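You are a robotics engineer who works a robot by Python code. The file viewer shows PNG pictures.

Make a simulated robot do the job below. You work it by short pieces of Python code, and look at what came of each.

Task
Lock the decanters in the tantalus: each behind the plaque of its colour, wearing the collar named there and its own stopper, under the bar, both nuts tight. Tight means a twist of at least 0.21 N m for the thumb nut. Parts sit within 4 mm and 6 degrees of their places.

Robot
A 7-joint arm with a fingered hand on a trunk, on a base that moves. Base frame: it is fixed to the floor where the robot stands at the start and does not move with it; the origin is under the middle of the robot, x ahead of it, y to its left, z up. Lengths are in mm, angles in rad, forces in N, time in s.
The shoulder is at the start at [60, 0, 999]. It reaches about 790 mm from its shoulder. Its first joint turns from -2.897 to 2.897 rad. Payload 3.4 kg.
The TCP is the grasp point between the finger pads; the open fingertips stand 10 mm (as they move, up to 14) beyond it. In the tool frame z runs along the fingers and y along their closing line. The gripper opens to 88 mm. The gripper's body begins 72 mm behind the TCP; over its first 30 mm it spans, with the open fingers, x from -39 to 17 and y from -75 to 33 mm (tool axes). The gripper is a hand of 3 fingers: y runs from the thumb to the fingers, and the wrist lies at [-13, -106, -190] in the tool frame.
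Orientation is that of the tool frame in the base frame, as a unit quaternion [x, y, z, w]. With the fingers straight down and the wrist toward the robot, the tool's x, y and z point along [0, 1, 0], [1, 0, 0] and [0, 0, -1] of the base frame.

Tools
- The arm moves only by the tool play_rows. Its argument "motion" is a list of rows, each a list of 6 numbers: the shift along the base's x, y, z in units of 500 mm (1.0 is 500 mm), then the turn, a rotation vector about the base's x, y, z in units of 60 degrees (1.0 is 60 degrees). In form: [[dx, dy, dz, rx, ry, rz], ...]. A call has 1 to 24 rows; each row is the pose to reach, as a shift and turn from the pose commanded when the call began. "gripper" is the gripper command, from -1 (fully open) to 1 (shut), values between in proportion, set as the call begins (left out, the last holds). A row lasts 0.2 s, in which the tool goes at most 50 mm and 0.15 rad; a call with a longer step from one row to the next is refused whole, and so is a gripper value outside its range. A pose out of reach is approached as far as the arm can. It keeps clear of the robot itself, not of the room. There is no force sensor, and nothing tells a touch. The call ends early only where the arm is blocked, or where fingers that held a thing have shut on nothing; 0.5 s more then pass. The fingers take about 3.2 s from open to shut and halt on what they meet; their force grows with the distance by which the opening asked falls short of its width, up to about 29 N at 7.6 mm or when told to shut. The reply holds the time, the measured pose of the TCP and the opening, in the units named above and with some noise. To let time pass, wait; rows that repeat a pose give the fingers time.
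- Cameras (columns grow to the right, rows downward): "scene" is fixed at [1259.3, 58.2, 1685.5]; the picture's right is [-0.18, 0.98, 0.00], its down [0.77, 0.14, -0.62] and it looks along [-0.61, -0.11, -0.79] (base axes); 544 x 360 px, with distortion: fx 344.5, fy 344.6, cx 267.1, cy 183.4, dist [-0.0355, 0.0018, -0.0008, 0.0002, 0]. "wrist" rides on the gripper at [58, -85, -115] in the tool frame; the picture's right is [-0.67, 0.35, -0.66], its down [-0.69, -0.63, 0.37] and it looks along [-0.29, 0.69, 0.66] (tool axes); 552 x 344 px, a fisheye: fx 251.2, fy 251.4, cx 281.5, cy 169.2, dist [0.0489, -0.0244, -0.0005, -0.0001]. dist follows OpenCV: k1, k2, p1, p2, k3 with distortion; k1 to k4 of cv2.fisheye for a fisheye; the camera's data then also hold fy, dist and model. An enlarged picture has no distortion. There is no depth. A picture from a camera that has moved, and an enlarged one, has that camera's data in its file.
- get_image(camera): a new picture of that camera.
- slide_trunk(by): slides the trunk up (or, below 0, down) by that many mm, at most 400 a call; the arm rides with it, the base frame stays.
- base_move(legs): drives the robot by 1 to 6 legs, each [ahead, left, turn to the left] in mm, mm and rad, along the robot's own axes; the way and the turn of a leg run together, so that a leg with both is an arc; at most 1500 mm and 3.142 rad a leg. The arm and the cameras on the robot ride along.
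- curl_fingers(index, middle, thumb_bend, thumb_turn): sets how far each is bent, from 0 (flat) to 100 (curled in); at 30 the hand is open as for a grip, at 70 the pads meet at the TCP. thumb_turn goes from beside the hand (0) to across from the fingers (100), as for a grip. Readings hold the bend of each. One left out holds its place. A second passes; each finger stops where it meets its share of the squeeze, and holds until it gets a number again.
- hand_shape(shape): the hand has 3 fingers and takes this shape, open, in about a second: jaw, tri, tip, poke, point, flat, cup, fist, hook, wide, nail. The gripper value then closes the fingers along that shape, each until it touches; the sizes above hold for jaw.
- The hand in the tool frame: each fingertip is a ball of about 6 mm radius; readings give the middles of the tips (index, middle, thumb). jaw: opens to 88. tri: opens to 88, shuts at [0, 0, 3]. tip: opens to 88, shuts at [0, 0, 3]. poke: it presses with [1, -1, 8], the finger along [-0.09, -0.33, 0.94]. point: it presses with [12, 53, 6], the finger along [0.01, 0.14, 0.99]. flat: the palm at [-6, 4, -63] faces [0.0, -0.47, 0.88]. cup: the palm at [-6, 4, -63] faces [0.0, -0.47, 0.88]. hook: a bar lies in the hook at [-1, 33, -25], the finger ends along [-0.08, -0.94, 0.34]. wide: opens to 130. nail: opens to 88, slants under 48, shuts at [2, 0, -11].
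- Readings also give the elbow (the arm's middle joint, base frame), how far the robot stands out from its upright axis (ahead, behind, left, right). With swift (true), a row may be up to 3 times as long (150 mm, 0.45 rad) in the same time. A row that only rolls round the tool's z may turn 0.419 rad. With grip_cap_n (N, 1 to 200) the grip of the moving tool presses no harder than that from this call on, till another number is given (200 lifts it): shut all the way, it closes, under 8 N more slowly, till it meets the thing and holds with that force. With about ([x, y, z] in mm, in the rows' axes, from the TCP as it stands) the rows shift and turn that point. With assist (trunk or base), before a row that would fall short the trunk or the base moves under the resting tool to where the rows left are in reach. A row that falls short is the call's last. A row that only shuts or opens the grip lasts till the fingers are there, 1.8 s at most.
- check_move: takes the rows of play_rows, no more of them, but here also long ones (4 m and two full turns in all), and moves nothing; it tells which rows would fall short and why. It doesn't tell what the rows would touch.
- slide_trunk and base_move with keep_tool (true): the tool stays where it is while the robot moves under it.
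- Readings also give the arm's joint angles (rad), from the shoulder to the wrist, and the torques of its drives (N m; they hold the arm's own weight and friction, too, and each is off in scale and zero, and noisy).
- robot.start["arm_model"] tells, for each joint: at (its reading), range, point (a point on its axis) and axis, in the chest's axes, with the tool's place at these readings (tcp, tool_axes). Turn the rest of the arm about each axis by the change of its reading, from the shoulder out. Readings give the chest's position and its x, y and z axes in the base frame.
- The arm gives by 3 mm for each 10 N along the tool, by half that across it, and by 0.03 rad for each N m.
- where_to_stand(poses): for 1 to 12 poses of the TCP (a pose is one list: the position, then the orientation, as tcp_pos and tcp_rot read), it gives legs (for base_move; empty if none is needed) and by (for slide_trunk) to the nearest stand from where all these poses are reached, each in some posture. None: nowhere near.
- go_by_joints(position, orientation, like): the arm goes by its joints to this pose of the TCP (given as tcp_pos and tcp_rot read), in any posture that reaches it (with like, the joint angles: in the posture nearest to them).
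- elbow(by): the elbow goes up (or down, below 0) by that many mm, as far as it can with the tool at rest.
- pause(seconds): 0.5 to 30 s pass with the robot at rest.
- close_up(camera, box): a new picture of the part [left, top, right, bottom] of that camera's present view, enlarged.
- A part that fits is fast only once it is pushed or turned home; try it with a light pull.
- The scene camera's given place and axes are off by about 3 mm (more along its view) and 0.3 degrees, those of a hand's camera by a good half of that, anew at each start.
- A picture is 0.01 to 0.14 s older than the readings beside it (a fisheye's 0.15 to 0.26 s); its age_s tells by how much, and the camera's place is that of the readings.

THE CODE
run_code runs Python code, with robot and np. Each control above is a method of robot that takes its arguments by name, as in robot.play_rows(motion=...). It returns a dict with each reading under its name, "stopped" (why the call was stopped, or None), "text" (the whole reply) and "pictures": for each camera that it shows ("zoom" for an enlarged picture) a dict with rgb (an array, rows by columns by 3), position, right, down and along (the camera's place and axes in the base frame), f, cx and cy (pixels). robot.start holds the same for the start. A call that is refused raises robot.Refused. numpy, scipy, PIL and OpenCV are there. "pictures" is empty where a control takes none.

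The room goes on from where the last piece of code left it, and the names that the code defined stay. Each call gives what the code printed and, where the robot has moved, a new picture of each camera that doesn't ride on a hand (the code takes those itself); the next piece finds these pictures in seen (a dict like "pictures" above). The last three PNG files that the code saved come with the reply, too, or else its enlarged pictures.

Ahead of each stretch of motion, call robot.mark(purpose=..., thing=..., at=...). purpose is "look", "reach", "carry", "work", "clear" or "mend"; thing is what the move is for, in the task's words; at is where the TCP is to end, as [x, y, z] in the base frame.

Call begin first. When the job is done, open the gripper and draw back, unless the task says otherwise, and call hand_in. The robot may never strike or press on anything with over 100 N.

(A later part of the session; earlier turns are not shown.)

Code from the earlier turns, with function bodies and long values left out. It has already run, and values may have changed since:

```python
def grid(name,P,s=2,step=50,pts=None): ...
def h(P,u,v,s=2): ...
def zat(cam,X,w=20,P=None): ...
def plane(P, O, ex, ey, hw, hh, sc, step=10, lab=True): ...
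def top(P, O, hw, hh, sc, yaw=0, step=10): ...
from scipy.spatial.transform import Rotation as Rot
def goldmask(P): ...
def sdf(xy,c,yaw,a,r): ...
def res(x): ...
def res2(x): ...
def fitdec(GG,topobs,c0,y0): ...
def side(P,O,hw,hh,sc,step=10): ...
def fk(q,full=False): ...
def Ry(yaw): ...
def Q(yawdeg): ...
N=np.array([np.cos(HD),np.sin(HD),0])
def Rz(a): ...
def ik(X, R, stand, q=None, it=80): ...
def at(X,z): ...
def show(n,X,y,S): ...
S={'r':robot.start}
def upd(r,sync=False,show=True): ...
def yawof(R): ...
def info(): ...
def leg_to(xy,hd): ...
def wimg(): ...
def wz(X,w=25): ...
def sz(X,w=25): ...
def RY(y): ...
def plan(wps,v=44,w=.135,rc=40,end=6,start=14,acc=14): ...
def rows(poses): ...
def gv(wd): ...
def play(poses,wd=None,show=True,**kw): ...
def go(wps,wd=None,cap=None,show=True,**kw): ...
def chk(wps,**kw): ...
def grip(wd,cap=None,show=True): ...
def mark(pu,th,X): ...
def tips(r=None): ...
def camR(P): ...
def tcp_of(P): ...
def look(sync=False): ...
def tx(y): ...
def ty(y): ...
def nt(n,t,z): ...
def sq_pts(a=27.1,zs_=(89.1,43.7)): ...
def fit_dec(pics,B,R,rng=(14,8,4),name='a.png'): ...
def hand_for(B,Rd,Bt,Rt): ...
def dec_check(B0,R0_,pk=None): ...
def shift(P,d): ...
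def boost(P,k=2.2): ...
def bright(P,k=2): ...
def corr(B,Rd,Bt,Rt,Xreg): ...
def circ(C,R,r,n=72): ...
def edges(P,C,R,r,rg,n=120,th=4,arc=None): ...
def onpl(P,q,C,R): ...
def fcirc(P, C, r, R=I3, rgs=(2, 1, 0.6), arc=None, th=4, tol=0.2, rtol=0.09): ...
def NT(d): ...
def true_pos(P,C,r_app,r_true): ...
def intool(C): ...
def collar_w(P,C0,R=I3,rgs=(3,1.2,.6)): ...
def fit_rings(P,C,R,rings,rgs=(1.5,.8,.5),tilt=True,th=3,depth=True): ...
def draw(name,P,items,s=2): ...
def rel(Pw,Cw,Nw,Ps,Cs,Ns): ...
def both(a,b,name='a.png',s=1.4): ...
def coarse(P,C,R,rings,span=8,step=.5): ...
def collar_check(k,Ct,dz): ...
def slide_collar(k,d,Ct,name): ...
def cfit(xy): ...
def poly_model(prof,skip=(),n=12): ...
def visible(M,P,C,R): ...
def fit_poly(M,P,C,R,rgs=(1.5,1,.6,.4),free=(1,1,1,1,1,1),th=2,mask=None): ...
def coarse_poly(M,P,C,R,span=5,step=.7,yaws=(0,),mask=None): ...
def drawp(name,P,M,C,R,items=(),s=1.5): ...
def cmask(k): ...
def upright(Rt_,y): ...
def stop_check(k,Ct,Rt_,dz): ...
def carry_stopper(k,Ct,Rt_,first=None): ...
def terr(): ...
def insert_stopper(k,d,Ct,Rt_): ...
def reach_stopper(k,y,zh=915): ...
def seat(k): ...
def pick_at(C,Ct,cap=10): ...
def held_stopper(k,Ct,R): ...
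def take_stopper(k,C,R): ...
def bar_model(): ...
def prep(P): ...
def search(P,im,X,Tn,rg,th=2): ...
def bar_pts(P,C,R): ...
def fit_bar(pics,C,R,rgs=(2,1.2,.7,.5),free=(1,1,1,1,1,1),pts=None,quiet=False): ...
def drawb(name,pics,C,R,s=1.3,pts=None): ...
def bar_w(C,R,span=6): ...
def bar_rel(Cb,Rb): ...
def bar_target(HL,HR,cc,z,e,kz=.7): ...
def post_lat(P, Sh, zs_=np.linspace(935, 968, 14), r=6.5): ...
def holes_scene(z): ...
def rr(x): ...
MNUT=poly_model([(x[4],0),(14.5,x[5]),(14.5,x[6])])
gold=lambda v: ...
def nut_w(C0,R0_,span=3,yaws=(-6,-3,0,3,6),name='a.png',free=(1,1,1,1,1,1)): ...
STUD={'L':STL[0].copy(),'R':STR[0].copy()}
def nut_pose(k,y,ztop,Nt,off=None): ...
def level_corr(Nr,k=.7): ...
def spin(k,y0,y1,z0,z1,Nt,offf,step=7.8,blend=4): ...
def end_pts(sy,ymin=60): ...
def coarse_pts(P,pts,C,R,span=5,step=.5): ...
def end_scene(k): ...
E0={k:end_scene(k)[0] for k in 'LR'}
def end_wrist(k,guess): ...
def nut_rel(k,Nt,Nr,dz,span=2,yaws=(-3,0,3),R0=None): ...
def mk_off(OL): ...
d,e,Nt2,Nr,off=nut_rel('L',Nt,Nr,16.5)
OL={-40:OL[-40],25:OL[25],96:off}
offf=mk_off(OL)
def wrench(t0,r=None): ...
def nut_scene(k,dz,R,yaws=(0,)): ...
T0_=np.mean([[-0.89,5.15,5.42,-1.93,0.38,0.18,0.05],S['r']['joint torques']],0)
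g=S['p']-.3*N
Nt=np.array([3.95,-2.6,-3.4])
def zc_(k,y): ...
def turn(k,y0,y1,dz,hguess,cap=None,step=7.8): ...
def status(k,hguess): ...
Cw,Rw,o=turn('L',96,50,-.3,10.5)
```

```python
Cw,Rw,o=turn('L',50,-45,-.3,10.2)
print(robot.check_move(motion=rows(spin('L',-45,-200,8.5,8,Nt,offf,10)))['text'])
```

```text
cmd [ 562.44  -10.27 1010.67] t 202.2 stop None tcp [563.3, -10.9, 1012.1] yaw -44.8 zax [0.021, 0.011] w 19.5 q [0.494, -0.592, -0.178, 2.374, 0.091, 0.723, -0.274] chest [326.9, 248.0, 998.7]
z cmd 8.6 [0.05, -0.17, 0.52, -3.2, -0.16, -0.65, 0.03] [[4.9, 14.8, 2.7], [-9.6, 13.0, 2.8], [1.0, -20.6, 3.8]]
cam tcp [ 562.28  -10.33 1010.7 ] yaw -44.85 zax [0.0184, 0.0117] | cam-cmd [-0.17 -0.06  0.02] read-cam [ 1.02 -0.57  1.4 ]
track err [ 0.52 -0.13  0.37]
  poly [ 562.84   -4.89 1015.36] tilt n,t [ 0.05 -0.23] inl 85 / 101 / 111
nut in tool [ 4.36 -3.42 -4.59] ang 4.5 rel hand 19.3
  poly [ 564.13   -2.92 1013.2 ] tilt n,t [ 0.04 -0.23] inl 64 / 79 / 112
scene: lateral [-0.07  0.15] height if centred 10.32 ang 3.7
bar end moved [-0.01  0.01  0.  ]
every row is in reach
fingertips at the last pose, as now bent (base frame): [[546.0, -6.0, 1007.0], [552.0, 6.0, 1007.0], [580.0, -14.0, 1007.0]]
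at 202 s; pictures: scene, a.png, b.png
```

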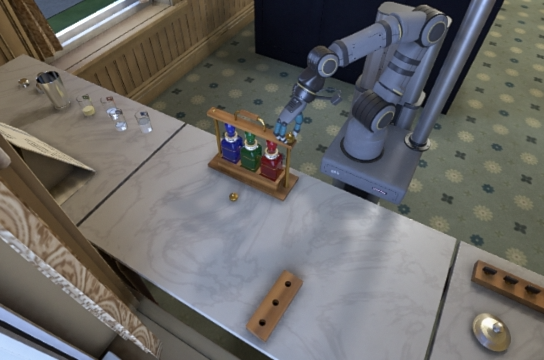

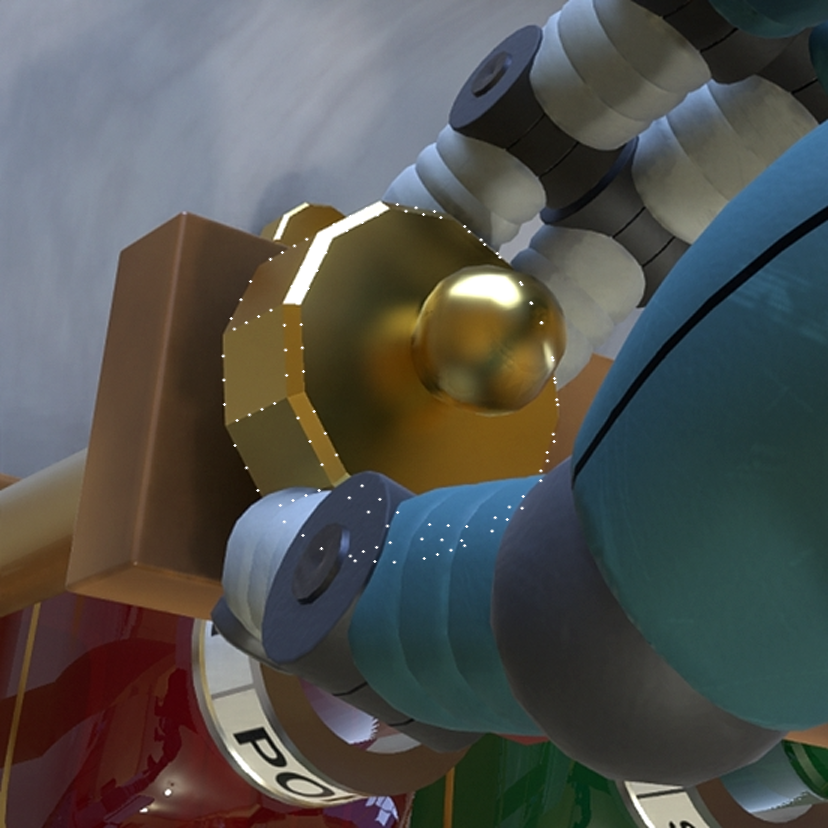

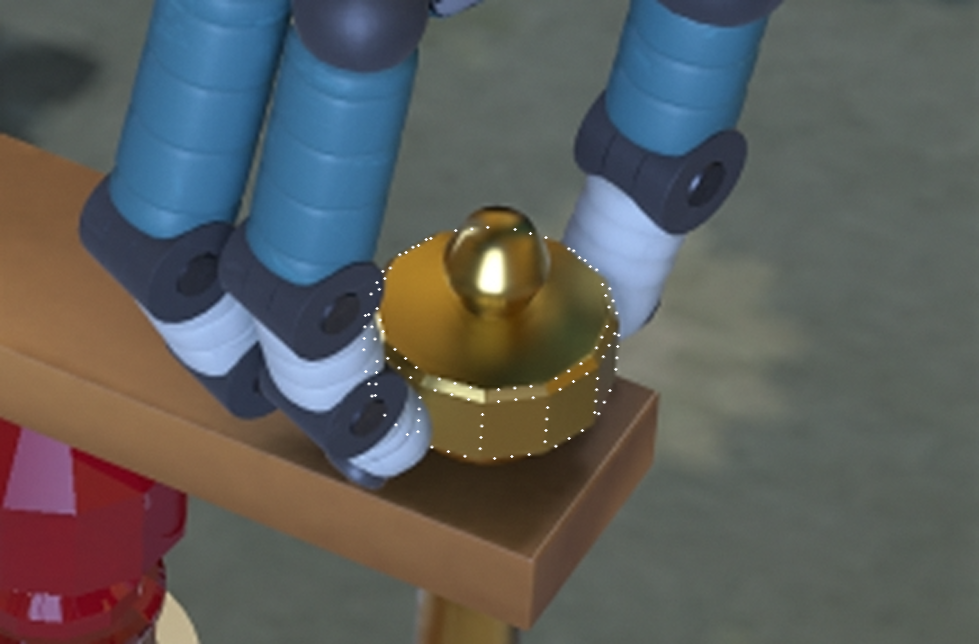

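```python
Cw,Rw,o=turn('L',-45,-125,.8,10)
```

```text
cmd [ 560.19   -8.41 1011.47] t 206.0 stop None tcp [559.1, -8.3, 1012.5] yaw -124.7 zax [0.013, -0.019] w 19.2 q [1.92, -1.157, 0.99, 2.164, 0.485, 1.25, 0.731] chest [328.7, 247.5, 998.5]
z cmd 9.4 [0.3, 3.62, -4.59, -2.06, -0.32, -0.48, 0.11] [[4.9, 14.8, 2.7], [-8.8, 13.8, 2.0], [0.1, -20.0, 2.8]]
cam tcp [ 559.63   -7.96 1011.43] yaw -124.72 zax [0.0135, -0.019] | cam-cmd [-0.56  0.46 -0.04] read-cam [-0.53 -0.34  1.07]
track err [-0.94  0.04  0.1 ]
  poly [ 564.5    -6.99 1015.32] tilt n,t [-0.21 -0.14] inl 90 / 104 / 118
nut in tool [ 3.54 -3.54 -3.85] ang -73.9 rel hand 20.8
  poly [ 564.21   -3.   1013.  ] tilt n,t [-0.21 -0.14] inl 75 / 84 / 115
scene: lateral [-0.03  0.08] height if centred 10.06 ang 15.9
bar end moved [-0.02  0.06  0.  ]
at 206 s; pictures: scene, a.png, b.png
```

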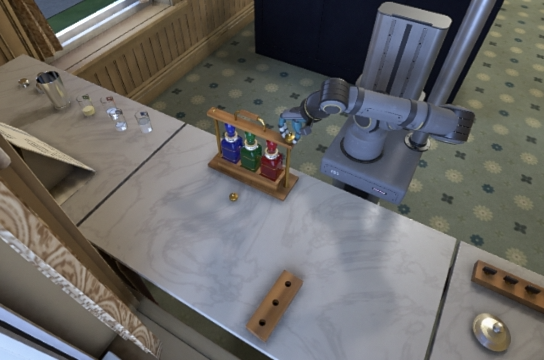

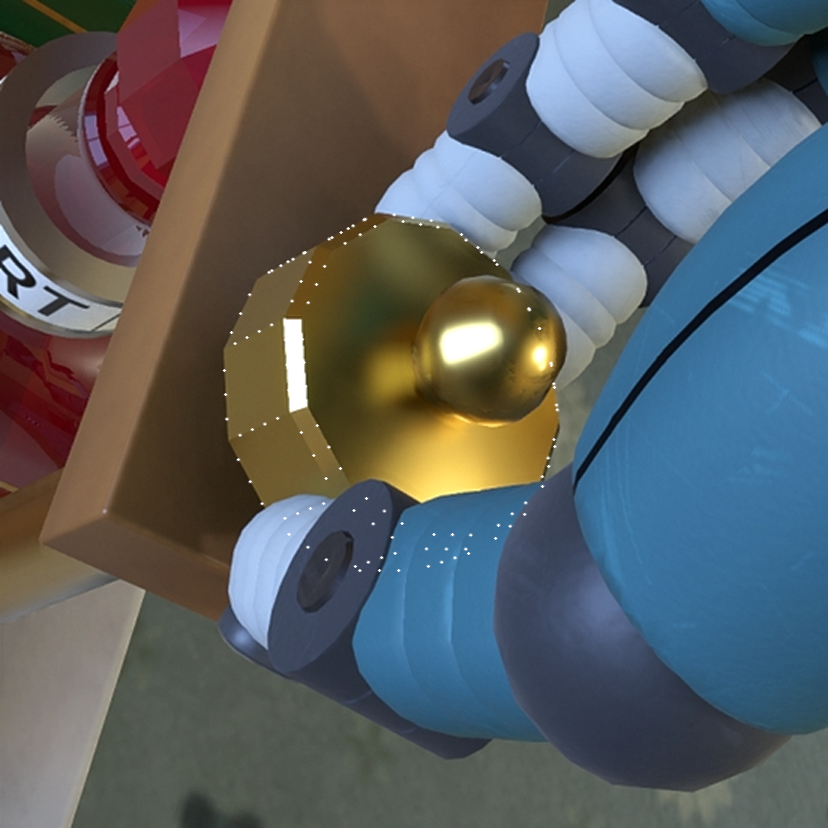

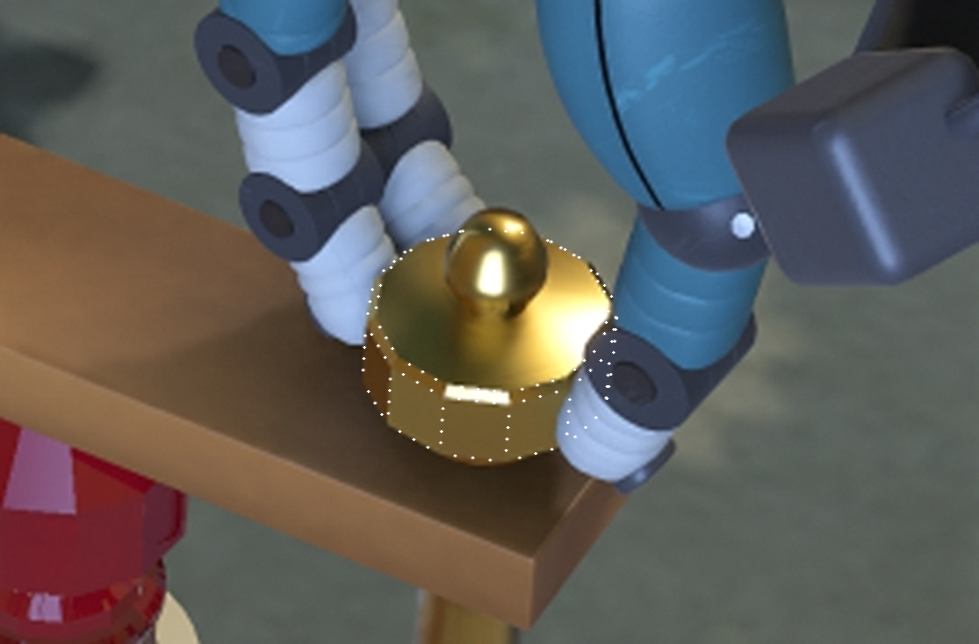

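```python
print(robot.check_move(motion=rows(spin('L',-125,-215,9.4,9,Nt,offf,5)))['text'])
Cw,Rw,o=turn('L',-125,-190,-.2,9.8)
a=bright(wz(S['X']-[0,0,5],70),1.6);grid('c.png',a,1.6)
```

```text
every row is in reach
fingertips at the last pose, as now bent (base frame): [[547.0, -2.0, 1008.0], [556.0, 9.0, 1008.0], [578.0, -18.0, 1008.0]]
cmd [ 561.11   -6.15 1011.27] t 208.4 stop None tcp [561.9, -6.2, 1012.7] yaw 170.2 zax [-0.007, -0.019] w 19.0 q [2.374, -1.08, 1.272, 1.747, 0.37, 1.869, 1.71] chest [328.7, 247.3, 998.4]
z cmd 9.2 [0.27, 5.43, -4.84, -1.6, -0.28, -0.26, 0.14] [[5.3, 16.0, 3.5], [-8.8, 13.8, 2.0], [0.1, -18.7, 3.4]]
cam tcp [ 562.82   -4.32 1011.31] yaw 170.40 zax [-0.006, -0.0188] | cam-cmd [1.72 1.84 0.04] read-cam [-0.92 -1.88  1.39]
track err [0.83 1.15 0.37]
  poly [ 564.52   -7.91 1015.23] tilt n,t [0.26 0.09] inl 80 / 98 / 111
nut in tool [ 3.34 -2.26 -3.86] ang -140.0 rel hand 19.6
  poly [ 564.23   -2.95 1012.8 ] tilt n,t [0.26 0.09] inl 45 / 55 / 115
scene: lateral [-0.05  0.12] height if centred 9.83 ang 9.3
bar end moved [0.08 0.02 0.  ]
at 208 s; pictures: scene, a.png, b.png, c.png
```

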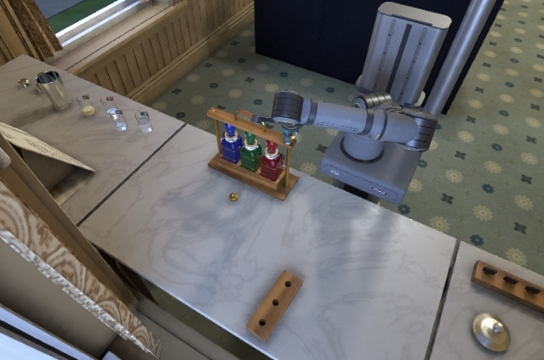

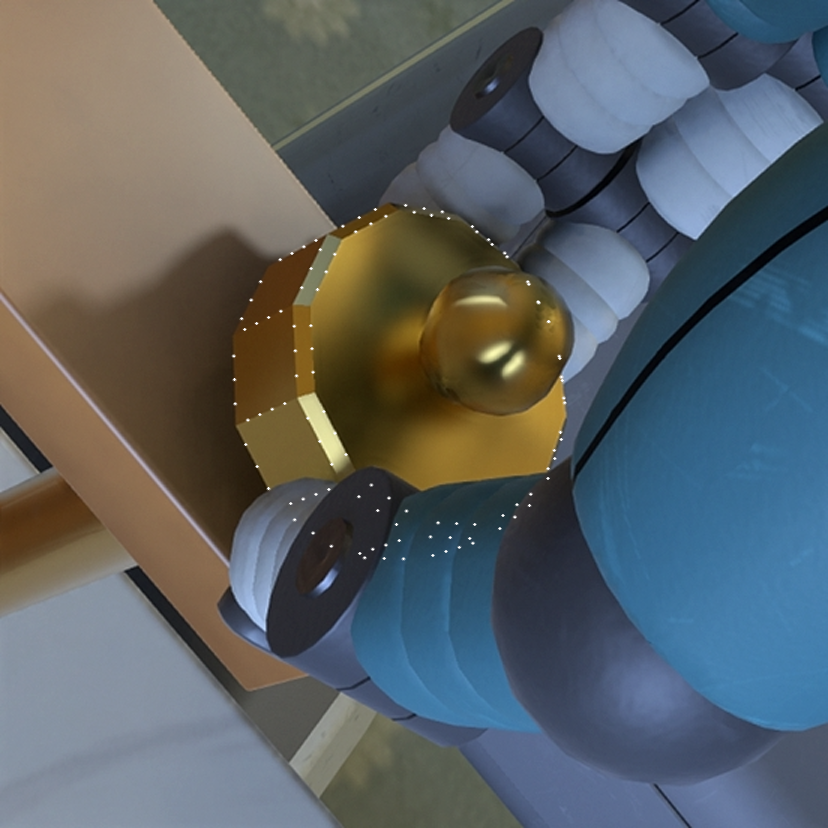

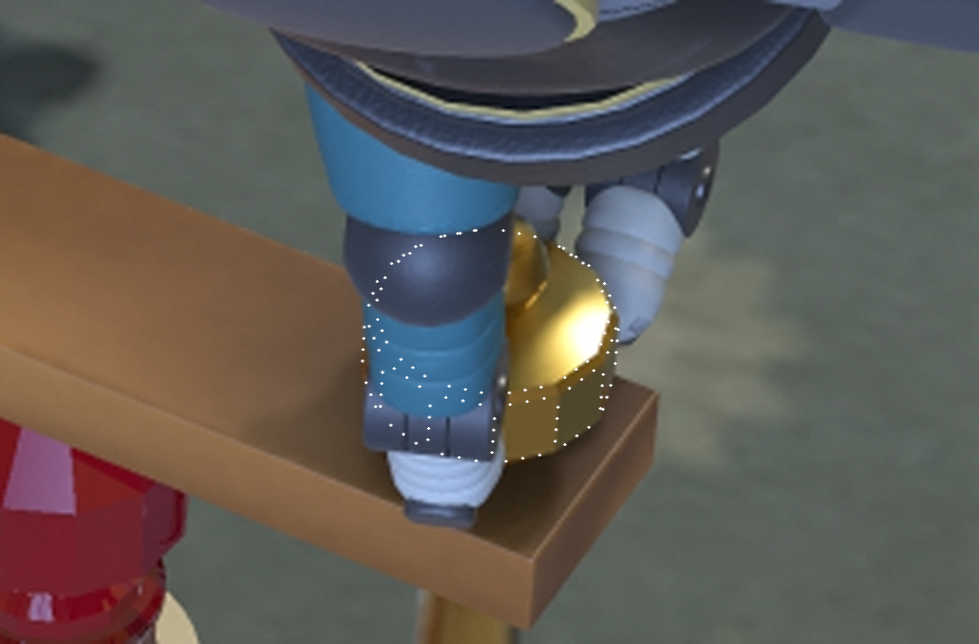

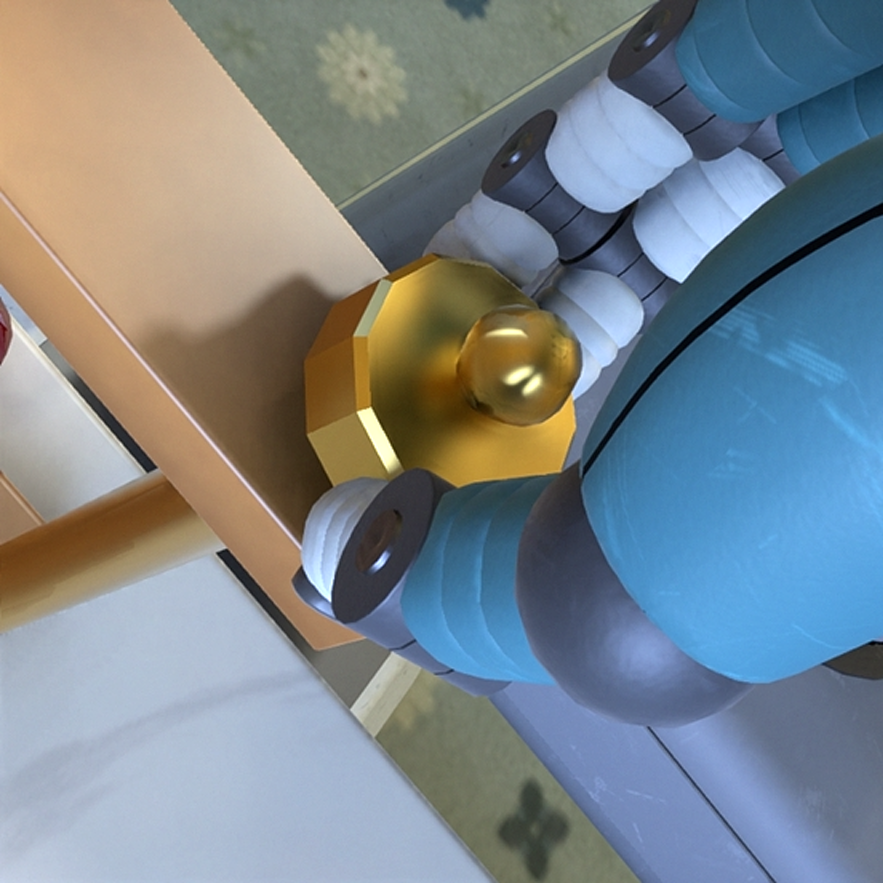

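```python
def regrip(k,y0,y1,hgt,cap=14):
    grip(44,show=False)
    z0=zc_(k,y0);play(spin(k,y0,y1,hgt+.3,hgt,Nt,offf,8.3,6),show=False)
    look();e=terr();a=bright(wz(S['X']+S['XR'].apply([0,0,4]),55),1.2)
    C0,R0_=coarse_poly(MNUT,a,S['X']+S['XR'].apply(Nt),Rw,4,.5);C,R=fit_poly(MNUT,a,C0,R0_,rgs=(.6,.45,.35,.3),free=(1,1,1,0,0,1));print('before closing',intool(C))
    d=C-(S['X']+S['XR'].apply(Nt))+.6*e;print(d);assert np.linalg.norm(d)<5
    r=play([(S['p']+d*.8,S['R'])]*6,0,grip_cap_n=cap)
    return status(k,hgt)
Nt=np.array([2.2,-2.6,-2.7]);LC=Rot.identity();Nr=RY(0).inv()*Rot.from_rotvec([0,0,np.radians(18)])
Cw,Rw,o=regrip('L',-190,84,9.8)
```

```text
cam tcp [ 561.77   -5.51 1013.51] yaw 84.17 zax [0.0002, -0.0038] | cam-cmd [-0.67  0.17  0.53] read-cam [ 0.73 -1.39 -0.51]
track err [-0.03 -0.61 -0.27]
  poly [ 559.91   -7.69 1015.9 ] tilt n,t [0.26 0.1 ] inl 100 / 108 / 114
before closing [ 1.62 -2.37 -2.38]
[ 0.46 -0.17 -0.48]
cmd [ 562.81   -5.82 1012.59] t 221.3 stop None tcp [563.0, -7.1, 1013.0] yaw 84.3 zax [-0.0, -0.004] w 17.8 q [0.808, 0.159, 0.079, 1.674, 0.347, 1.845, -2.536] chest [327.1, 245.7, 998.5]
cam tcp [ 562.63   -5.64 1012.86] yaw 84.14 zax [-0.0004, -0.0039] | cam-cmd [-0.18  0.18  0.27] read-cam [ 0.37 -1.46  0.14]
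track err [ 0.24 -0.55 -0.15]
  poly [ 560.26   -7.82 1015.35] tilt n,t [-0.    0.24] inl 74 / 81 / 111
nut in tool [ 2.14 -2.42 -2.48] ang 99.5 rel hand 15.4
  poly [ 564.25   -2.94 1012.8 ] tilt n,t [-0.    0.24] inl 66 / 84 / 115
scene: lateral [-0.05  0.12] height if centred 9.81 ang 9.3
bar end moved [-0.07  0.05  0.  ]
at 221 s; pictures: scene, a.png, b.png
```

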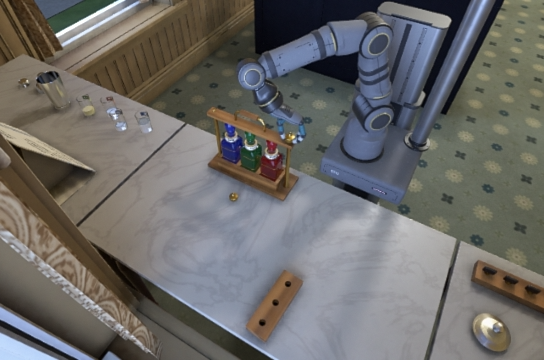

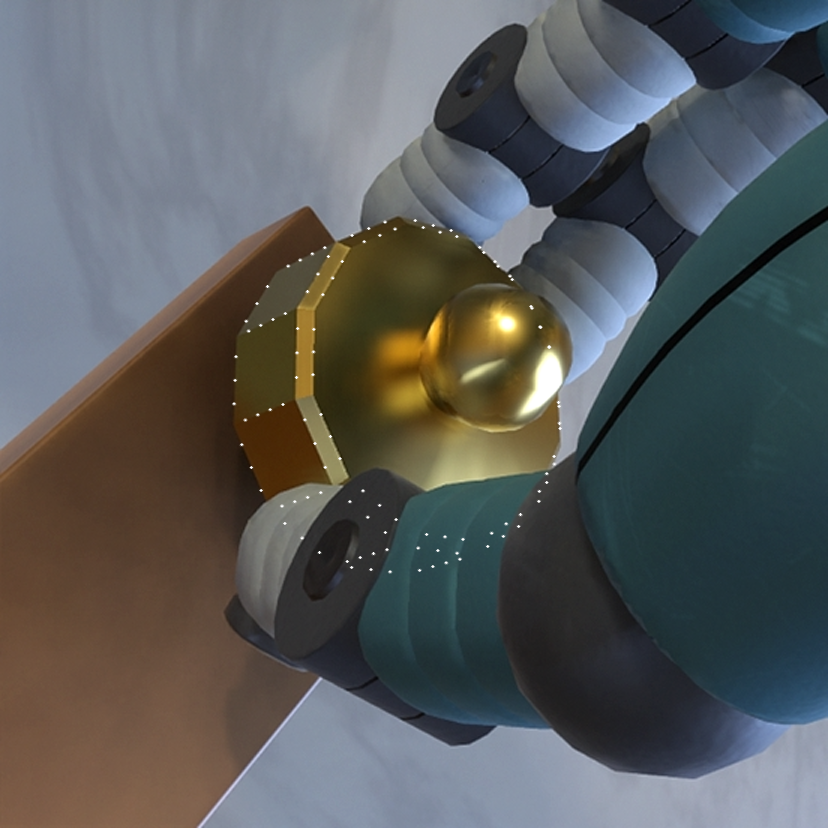

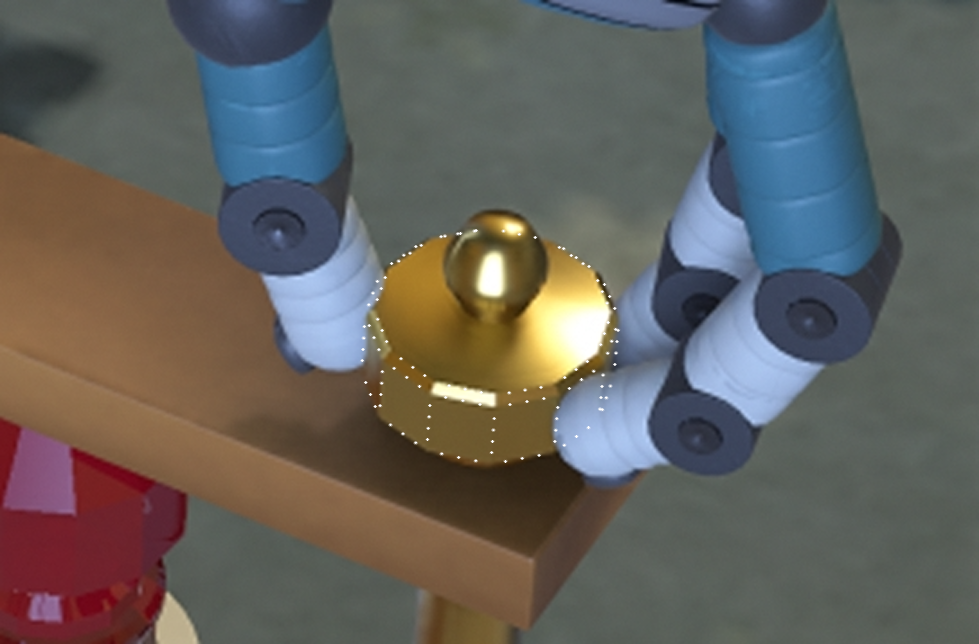

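```python
print(S['p'],yawof(S['R']))
```

```text
[ 562.81   -5.82 1012.59] 84.0
at 221 s; pictures: none, as the robot has not moved
```

```python
mark('work','left thumb nut',S['p'])
print(S['r']['joint torques'])
Cw,Rw,o=turn('L',84,-5,-0.3,9.5)
```

```text
[-0.64, -5.29, 0.5, -3.3, 0.32, 0.25, -0.01]
cmd [ 564.05   -8.   1011.68] t 224.4 stop None tcp [564.8, -7.8, 1011.5] yaw -4.8 zax [0.002, 0.004] w 19.1 q [1.004, -0.354, 0.059, 2.204, 0.693, 1.138, -1.456] chest [327.1, 246.2, 998.6]
z cmd 9.1 [-0.02, -2.25, -0.29, -3.57, 0.31, -0.26, 0.02] [[3.8, 15.8, 4.2], [-8.5, 14.3, 2.4], [0.2, -19.0, 1.7]]
cam tcp [ 563.19   -7.41 1011.74] yaw -4.75 zax [0.0018, 0.0046] | cam-cmd [-0.86  0.59  0.06] read-cam [ 1.61 -0.39 -0.24]
track err [-0.06  0.47 -0.59]
  poly [ 560.57   -4.6  1014.9 ] tilt n,t [0.46 0.03] inl 74 / 83 / 108
nut in tool [ 2.59 -2.83 -3.14] ang 13.2 rel hand 18.0
  poly [ 564.26   -2.96 1012.5 ] tilt n,t [0.46 0.02] inl 36 / 44 / 115
scene: lateral [-0.05  0.11] height if centred 9.51 ang 13.1
bar end moved [ 0.1  -0.01  0.  ]
at 224 s; pictures: scene, a.png, b.png
```

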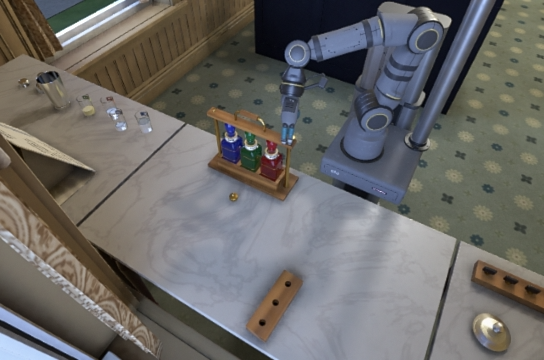

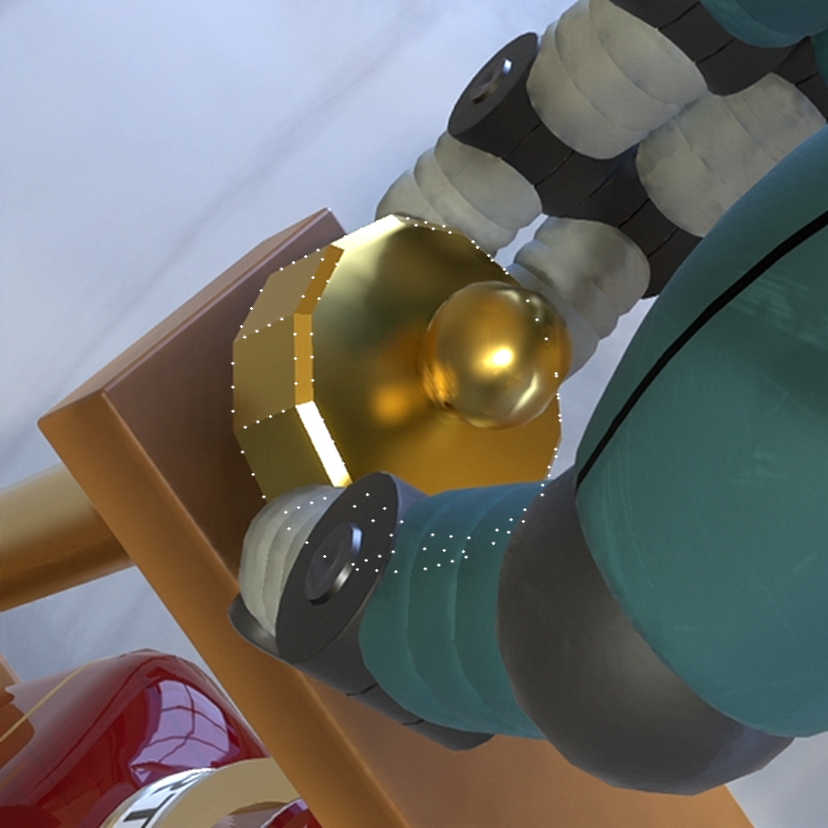

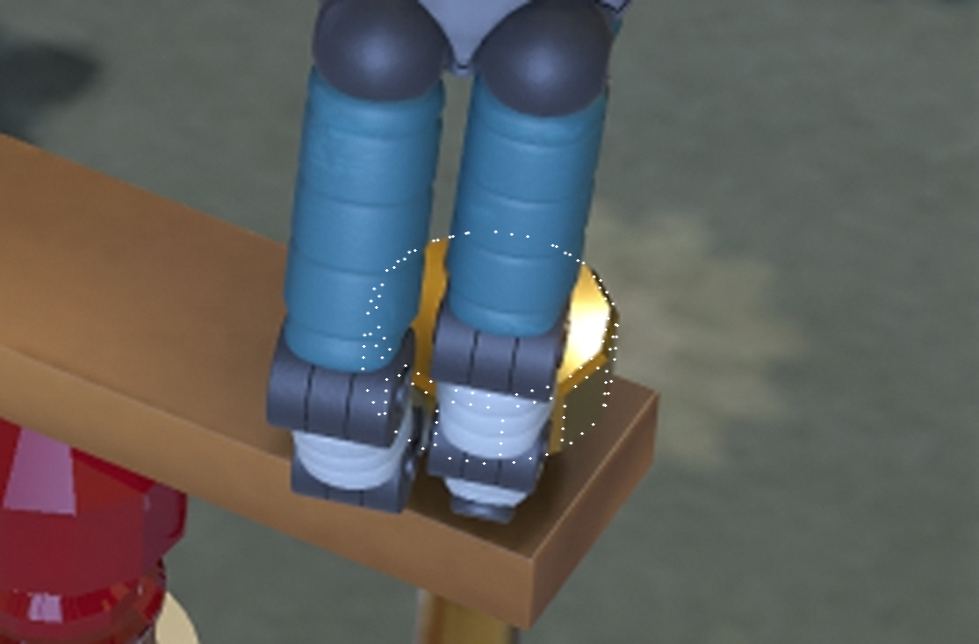

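```python
Cw,Rw,o=turn('L',-5,-100,-0.3,9.2)
```

```text
cmd [ 562.24   -9.6  1011.67] t 227.6 stop None tcp [560.4, -8.9, 1012.8] yaw -100.0 zax [0.002, -0.004] w 19.0 q [1.709, -1.014, 0.867, 2.288, 0.494, 1.023, 0.36] chest [327.5, 248.1, 998.2]
z cmd 8.8 [0.19, 2.52, -3.9, -3.07, -0.14, -0.59, 0.12] [[4.0, 15.1, 3.3], [-8.5, 14.3, 2.4], [-0.1, -18.9, 2.4]]
cam tcp [ 560.41   -7.81 1012.23] yaw -99.94 zax [0.0026, -0.0029] | cam-cmd [-1.84  1.79  0.56] read-cam [-0.01 -1.09  0.57]
track err [-2.15  0.55  0.41]
  poly [ 563.4    -5.39 1014.75] tilt n,t [ 0.01 -0.11] inl 80 / 84 / 111
nut in tool [ 2.54 -2.89 -2.52] ang -83.2 rel hand 16.7
  poly [ 564.29   -2.99 1012.2 ] tilt n,t [ 0.01 -0.11] inl 71 / 83 / 112
scene: lateral [-0.04  0.08] height if centred 9.18 ang 6.4
bar end moved [0.19 0.04 0.  ]
at 228 s; pictures: scene, a.png, b.png
```

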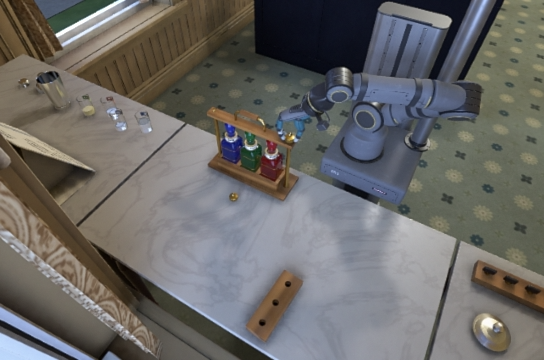

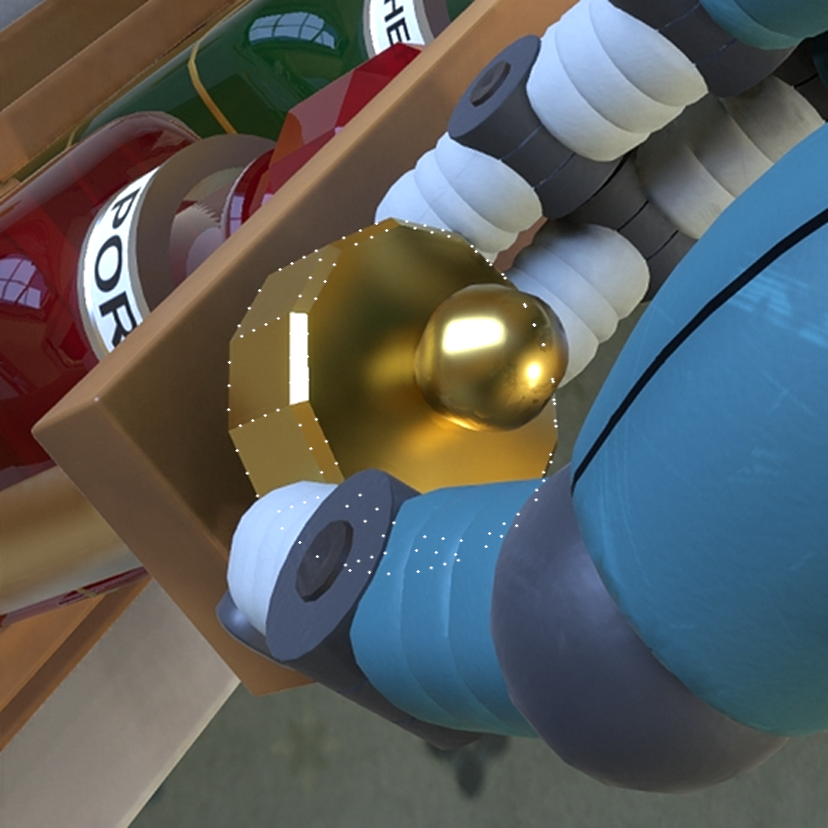

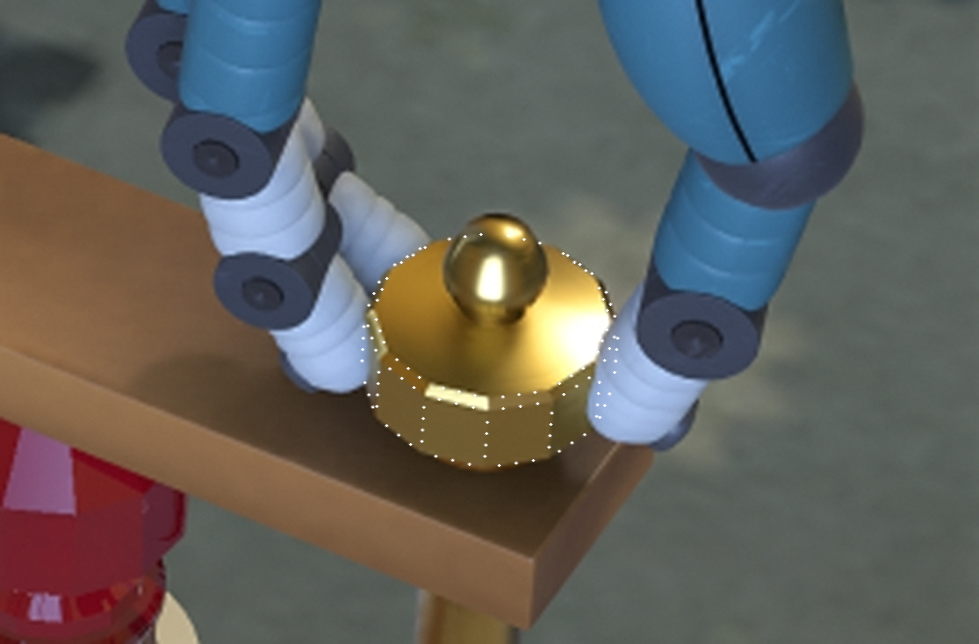

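```python
Cw,Rw,o=turn('L',-100,-198,-0.33,8.9)
```

```text
cmd [ 560.87   -7.6  1011.34] t 230.8 stop None tcp [560.1, -7.6, 1011.8] yaw 162.0 zax [-0.004, -0.005] w 18.2 q [2.447, -1.065, 1.307, 1.705, 0.387, 1.943, 1.812] chest [329.0, 246.4, 999.1]
z cmd 8.5 [0.36, 5.31, -4.72, -1.56, -0.11, -0.38, 0.15] [[4.0, 15.1, 3.3], [-8.5, 14.3, 2.4], [-0.4, -20.5, 3.5]]
cam tcp [ 560.71   -6.12 1011.4 ] yaw 162.12 zax [-0.0051, -0.0077] | cam-cmd [-0.16  1.48  0.06] read-cam [-0.61 -1.48  0.4 ]
track err [-0.73  0.48 -0.2 ]
  poly [ 563.27   -8.56 1014.61] tilt n,t [-0.05  0.46] inl 79 / 104 / 118
nut in tool [ 1.57 -3.18 -3.2 ] ang -178.1 rel hand 19.8
  poly [ 564.23   -2.95 1011.9 ] tilt n,t [-0.05  0.46] inl 46 / 57 / 115
scene: lateral [-0.05  0.11] height if centred 8.93 ang 2.0
bar end moved [ 0.04 -0.01  0.  ]
at 231 s; pictures: scene, a.png, b.png
```

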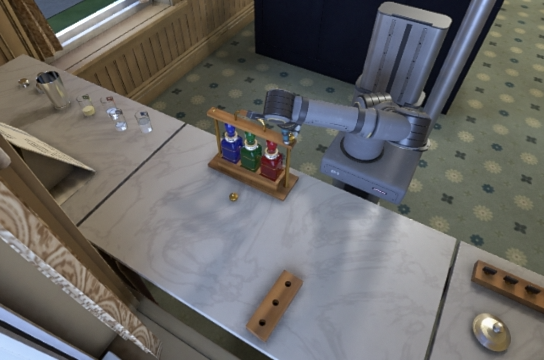

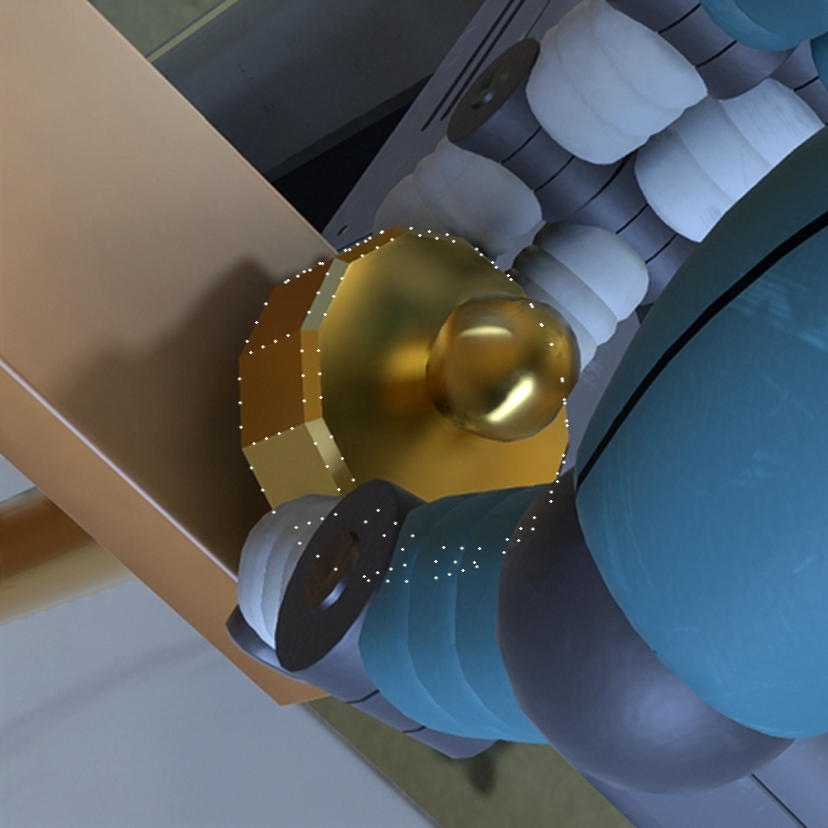

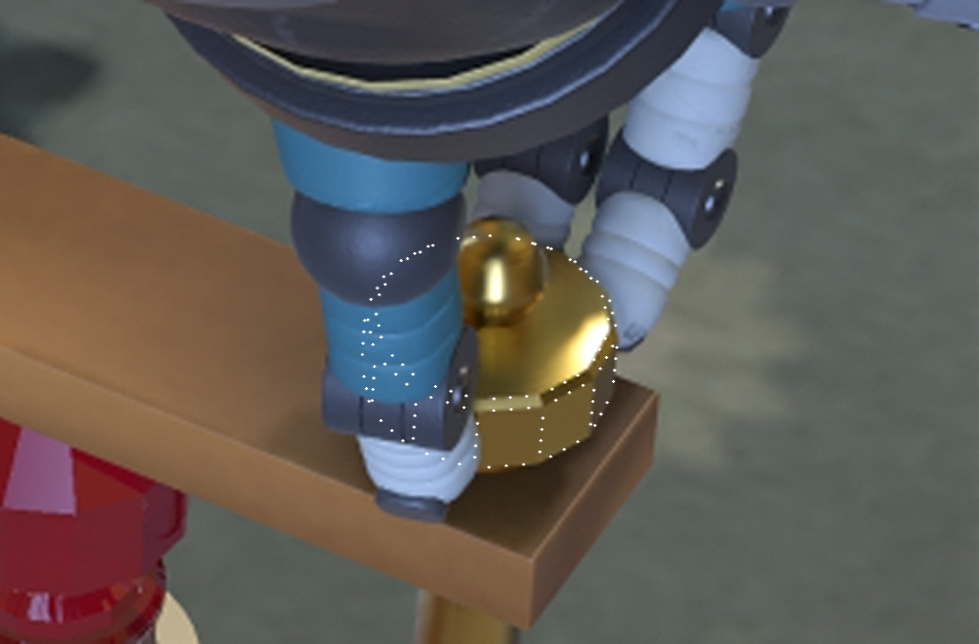

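```python
mark('work','left thumb nut',S['p'])
Cw,Rw,o=regrip('L',-198,76,8.9,14)
print(S['r']['joint torques'])
```

```text
cam tcp [ 561.33   -7.43 1011.69] yaw 76.17 zax [-0.0035, -0.0038] | cam-cmd [-1.34 -1.64 -0.28] read-cam [-0.23  0.13 -0.99]
track err [-0.9  -1.87 -1.37]
  poly [ 560.02   -8.36 1015.15] tilt n,t [-0.06  0.46] inl 96 / 101 / 108
before closing [ 1.06 -1.23 -3.46]
[ 0.55  0.19 -0.07]
cmd [ 563.11   -5.64 1011.9 ] t 243.6 stop None tcp [561.8, -7.5, 1010.5] yaw 76.1 zax [-0.004, -0.003] w 21.3 q [0.759, 0.133, -0.012, 1.714, 0.405, 1.799, -2.452] chest [327.2, 246.0, 999.0]
cam tcp [ 562.34   -7.36 1010.88] yaw 76.14 zax [-0.0029, -0.0029] | cam-cmd [-0.78 -1.72 -1.03] read-cam [-0.54 -0.14 -0.38]
track err [-0.46 -1.97 -1.75]
  poly [ 560.86   -8.55 1014.48] tilt n,t [-0.01  0.03] inl 76 / 86 / 108
nut in tool [ 1.16 -1.52 -3.6 ] ang 91.7 rel hand 15.6
  poly [ 564.31   -2.97 1011.9 ] tilt n,t [-0.01  0.03] inl 70 / 94 / 115
scene: lateral [-0.04  0.09] height if centred 8.85 ang 1.2
bar end moved [0.17 0.05 0.  ]
[-1.36, -4.88, 1.35, -3.3, 0.74, 0.28, 0.03]
at 244 s; pictures: scene, a.png, b.png
```

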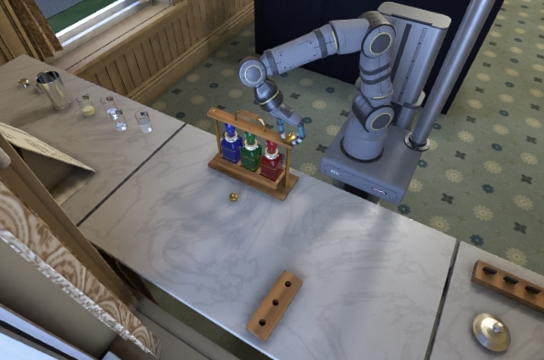

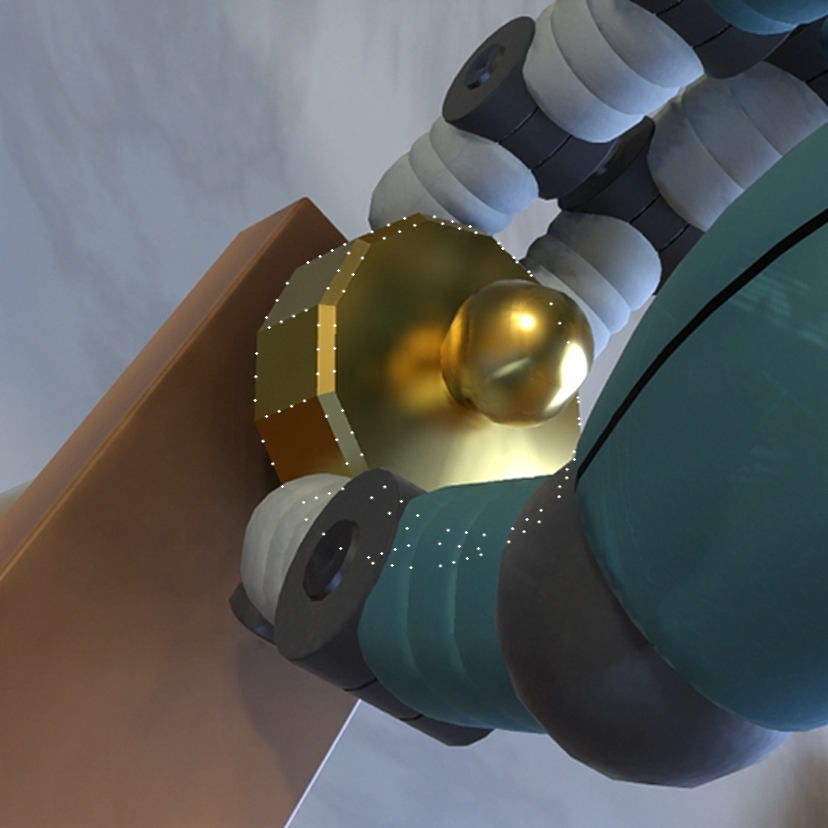

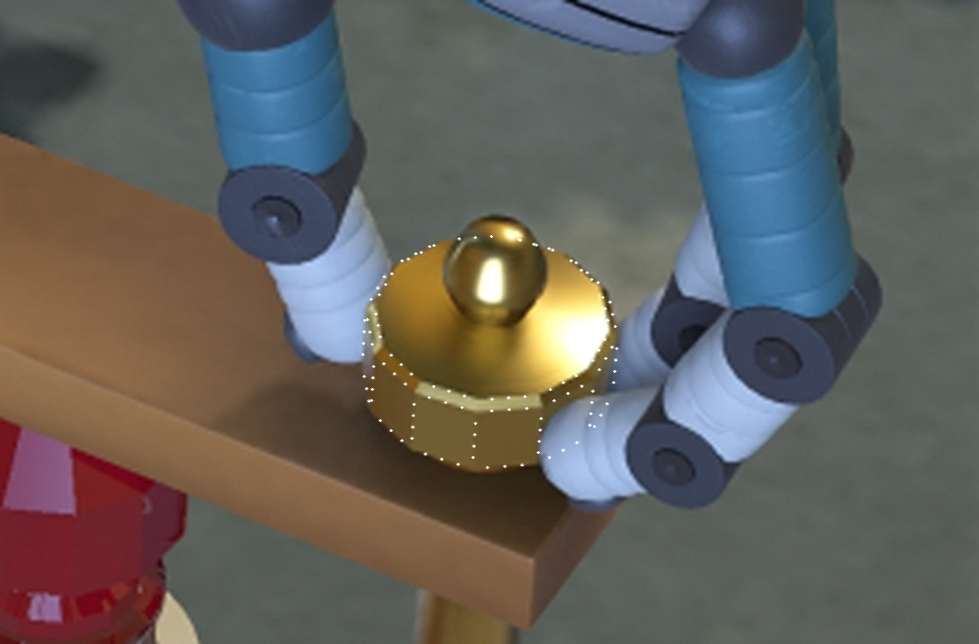

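```python
Cw,Rw,o=turn('L',76,-20,-0.1,8.6)
```

```text
cmd [ 563.98   -8.43 1011.43] t 246.9 stop None tcp [562.6, -7.1, 1011.1] yaw -20.0 zax [0.001, 0.006] w 19.9 q [0.997, -0.463, 0.086, 2.29, 0.658, 0.99, -1.189] chest [327.3, 246.8, 998.6]
z cmd 8.7 [-0.18, -2.03, -0.7, -4.5, 0.51, -0.56, 0.03] [[5.1, 16.7, 3.0], [-9.2, 15.4, 2.5], [0.9, -18.4, 2.7]]
cam tcp [ 562.84   -7.65 1011.02] yaw -19.78 zax [0.0007, 0.005] | cam-cmd [-1.14  0.78 -0.41] read-cam [-0.24  0.55  0.08]
track err [-1.61  0.71 -0.87]
  poly [ 561.9    -5.27 1014.19] tilt n,t [-0.23 -0.11] inl 78 / 90 / 108
nut in tool [ 1.94 -1.69 -3.16] ang -5.1 rel hand 14.6
  poly [ 564.35   -2.96 1011.6 ] tilt n,t [-0.23 -0.1 ] inl 49 / 54 / 115
scene: lateral [-0.05  0.1 ] height if centred 8.52 ang 22.4
bar end moved [ 0.63 -0.02  0.  ]
at 247 s; pictures: scene, a.png, b.png
```

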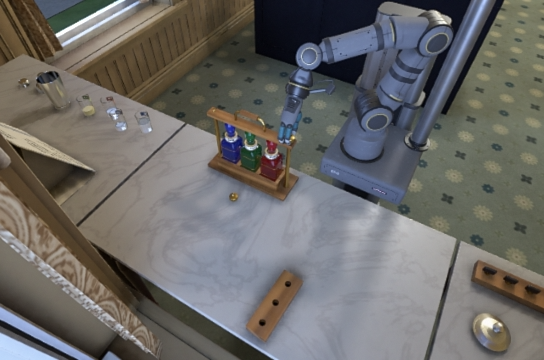

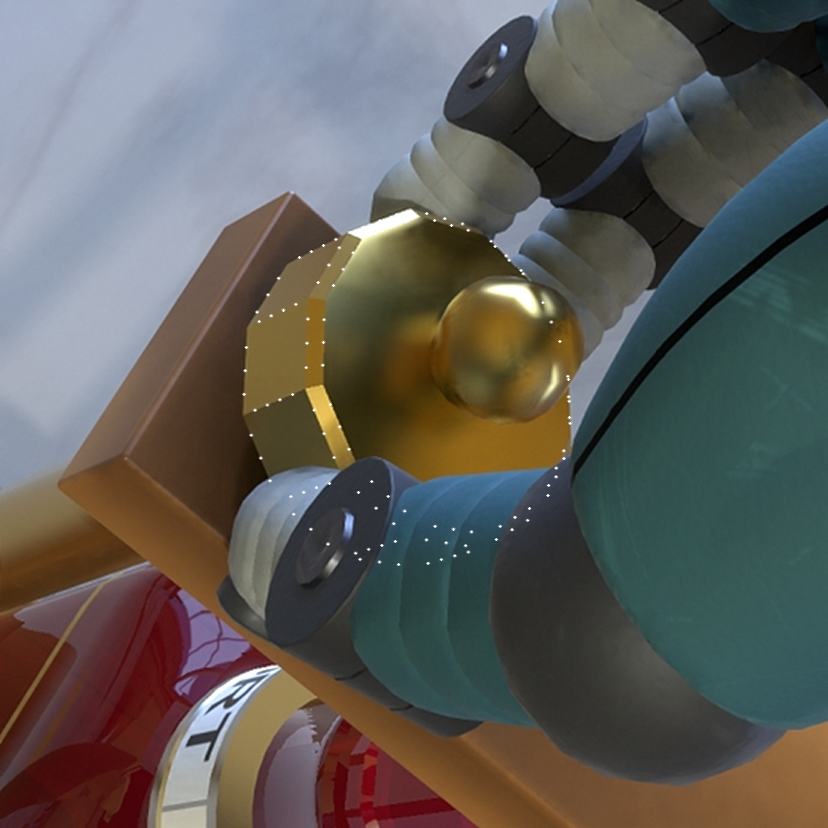

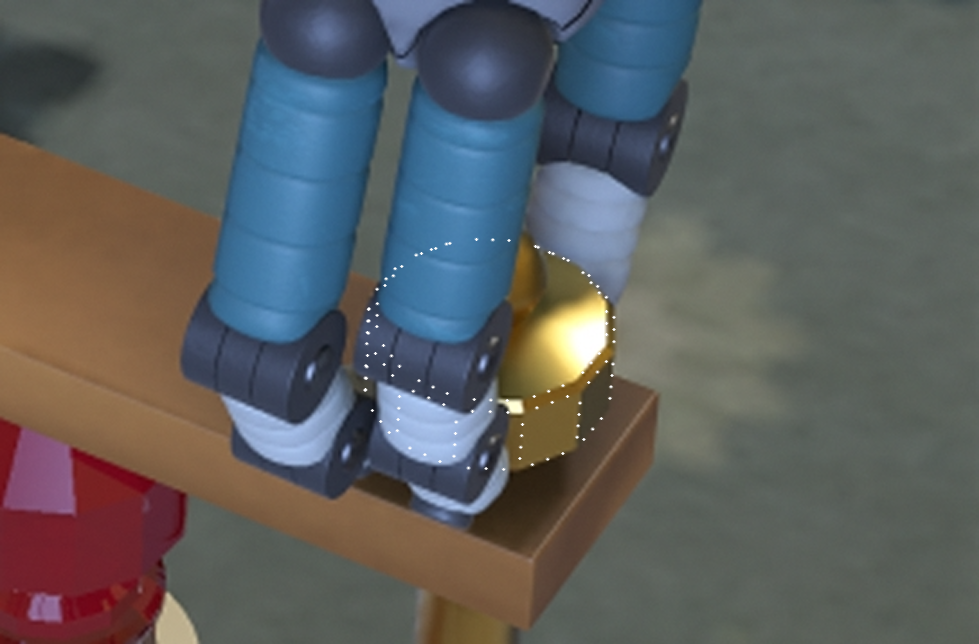

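```python
Cw,Rw,o=turn('L',-20,-110,-0.3,8.2)
```

```text
cmd [ 561.97   -9.54 1011.29] t 250.5 stop None tcp [563.1, -8.9, 1010.6] yaw -109.9 zax [0.003, -0.005] w 20.0 q [1.81, -1.093, 0.937, 2.243, 0.51, 1.115, 0.504] chest [328.6, 248.4, 999.9]
z cmd 8.4 [0.24, 3.34, -5.4, -2.97, -0.5, -0.49, 0.03] [[5.0, 14.9, 2.6], [-9.2, 15.4, 2.5], [1.2, -18.8, 3.1]]
cam tcp [ 562.03   -7.09 1011.6 ] yaw -109.95 zax [0.0019, -0.0042] | cam-cmd [0.06 2.45 0.31] read-cam [ 1.07 -1.81 -1.  ]
track err [ 0.17  1.61 -0.79]
  poly [ 564.13   -5.19 1014.77] tilt n,t [-0.53  0.02] inl 71 / 85 / 108
nut in tool [ 1.34 -2.49 -3.17] ang -93.7 rel hand 16.2
  poly [ 564.31   -2.99 1011.2 ] tilt n,t [-0.53  0.04] inl 80 / 93 / 115
scene: lateral [-0.03  0.07] height if centred 8.15 ang 24.3
bar end moved [-0.04  0.03  0.  ]
at 250 s; pictures: scene, a.png, b.png
```

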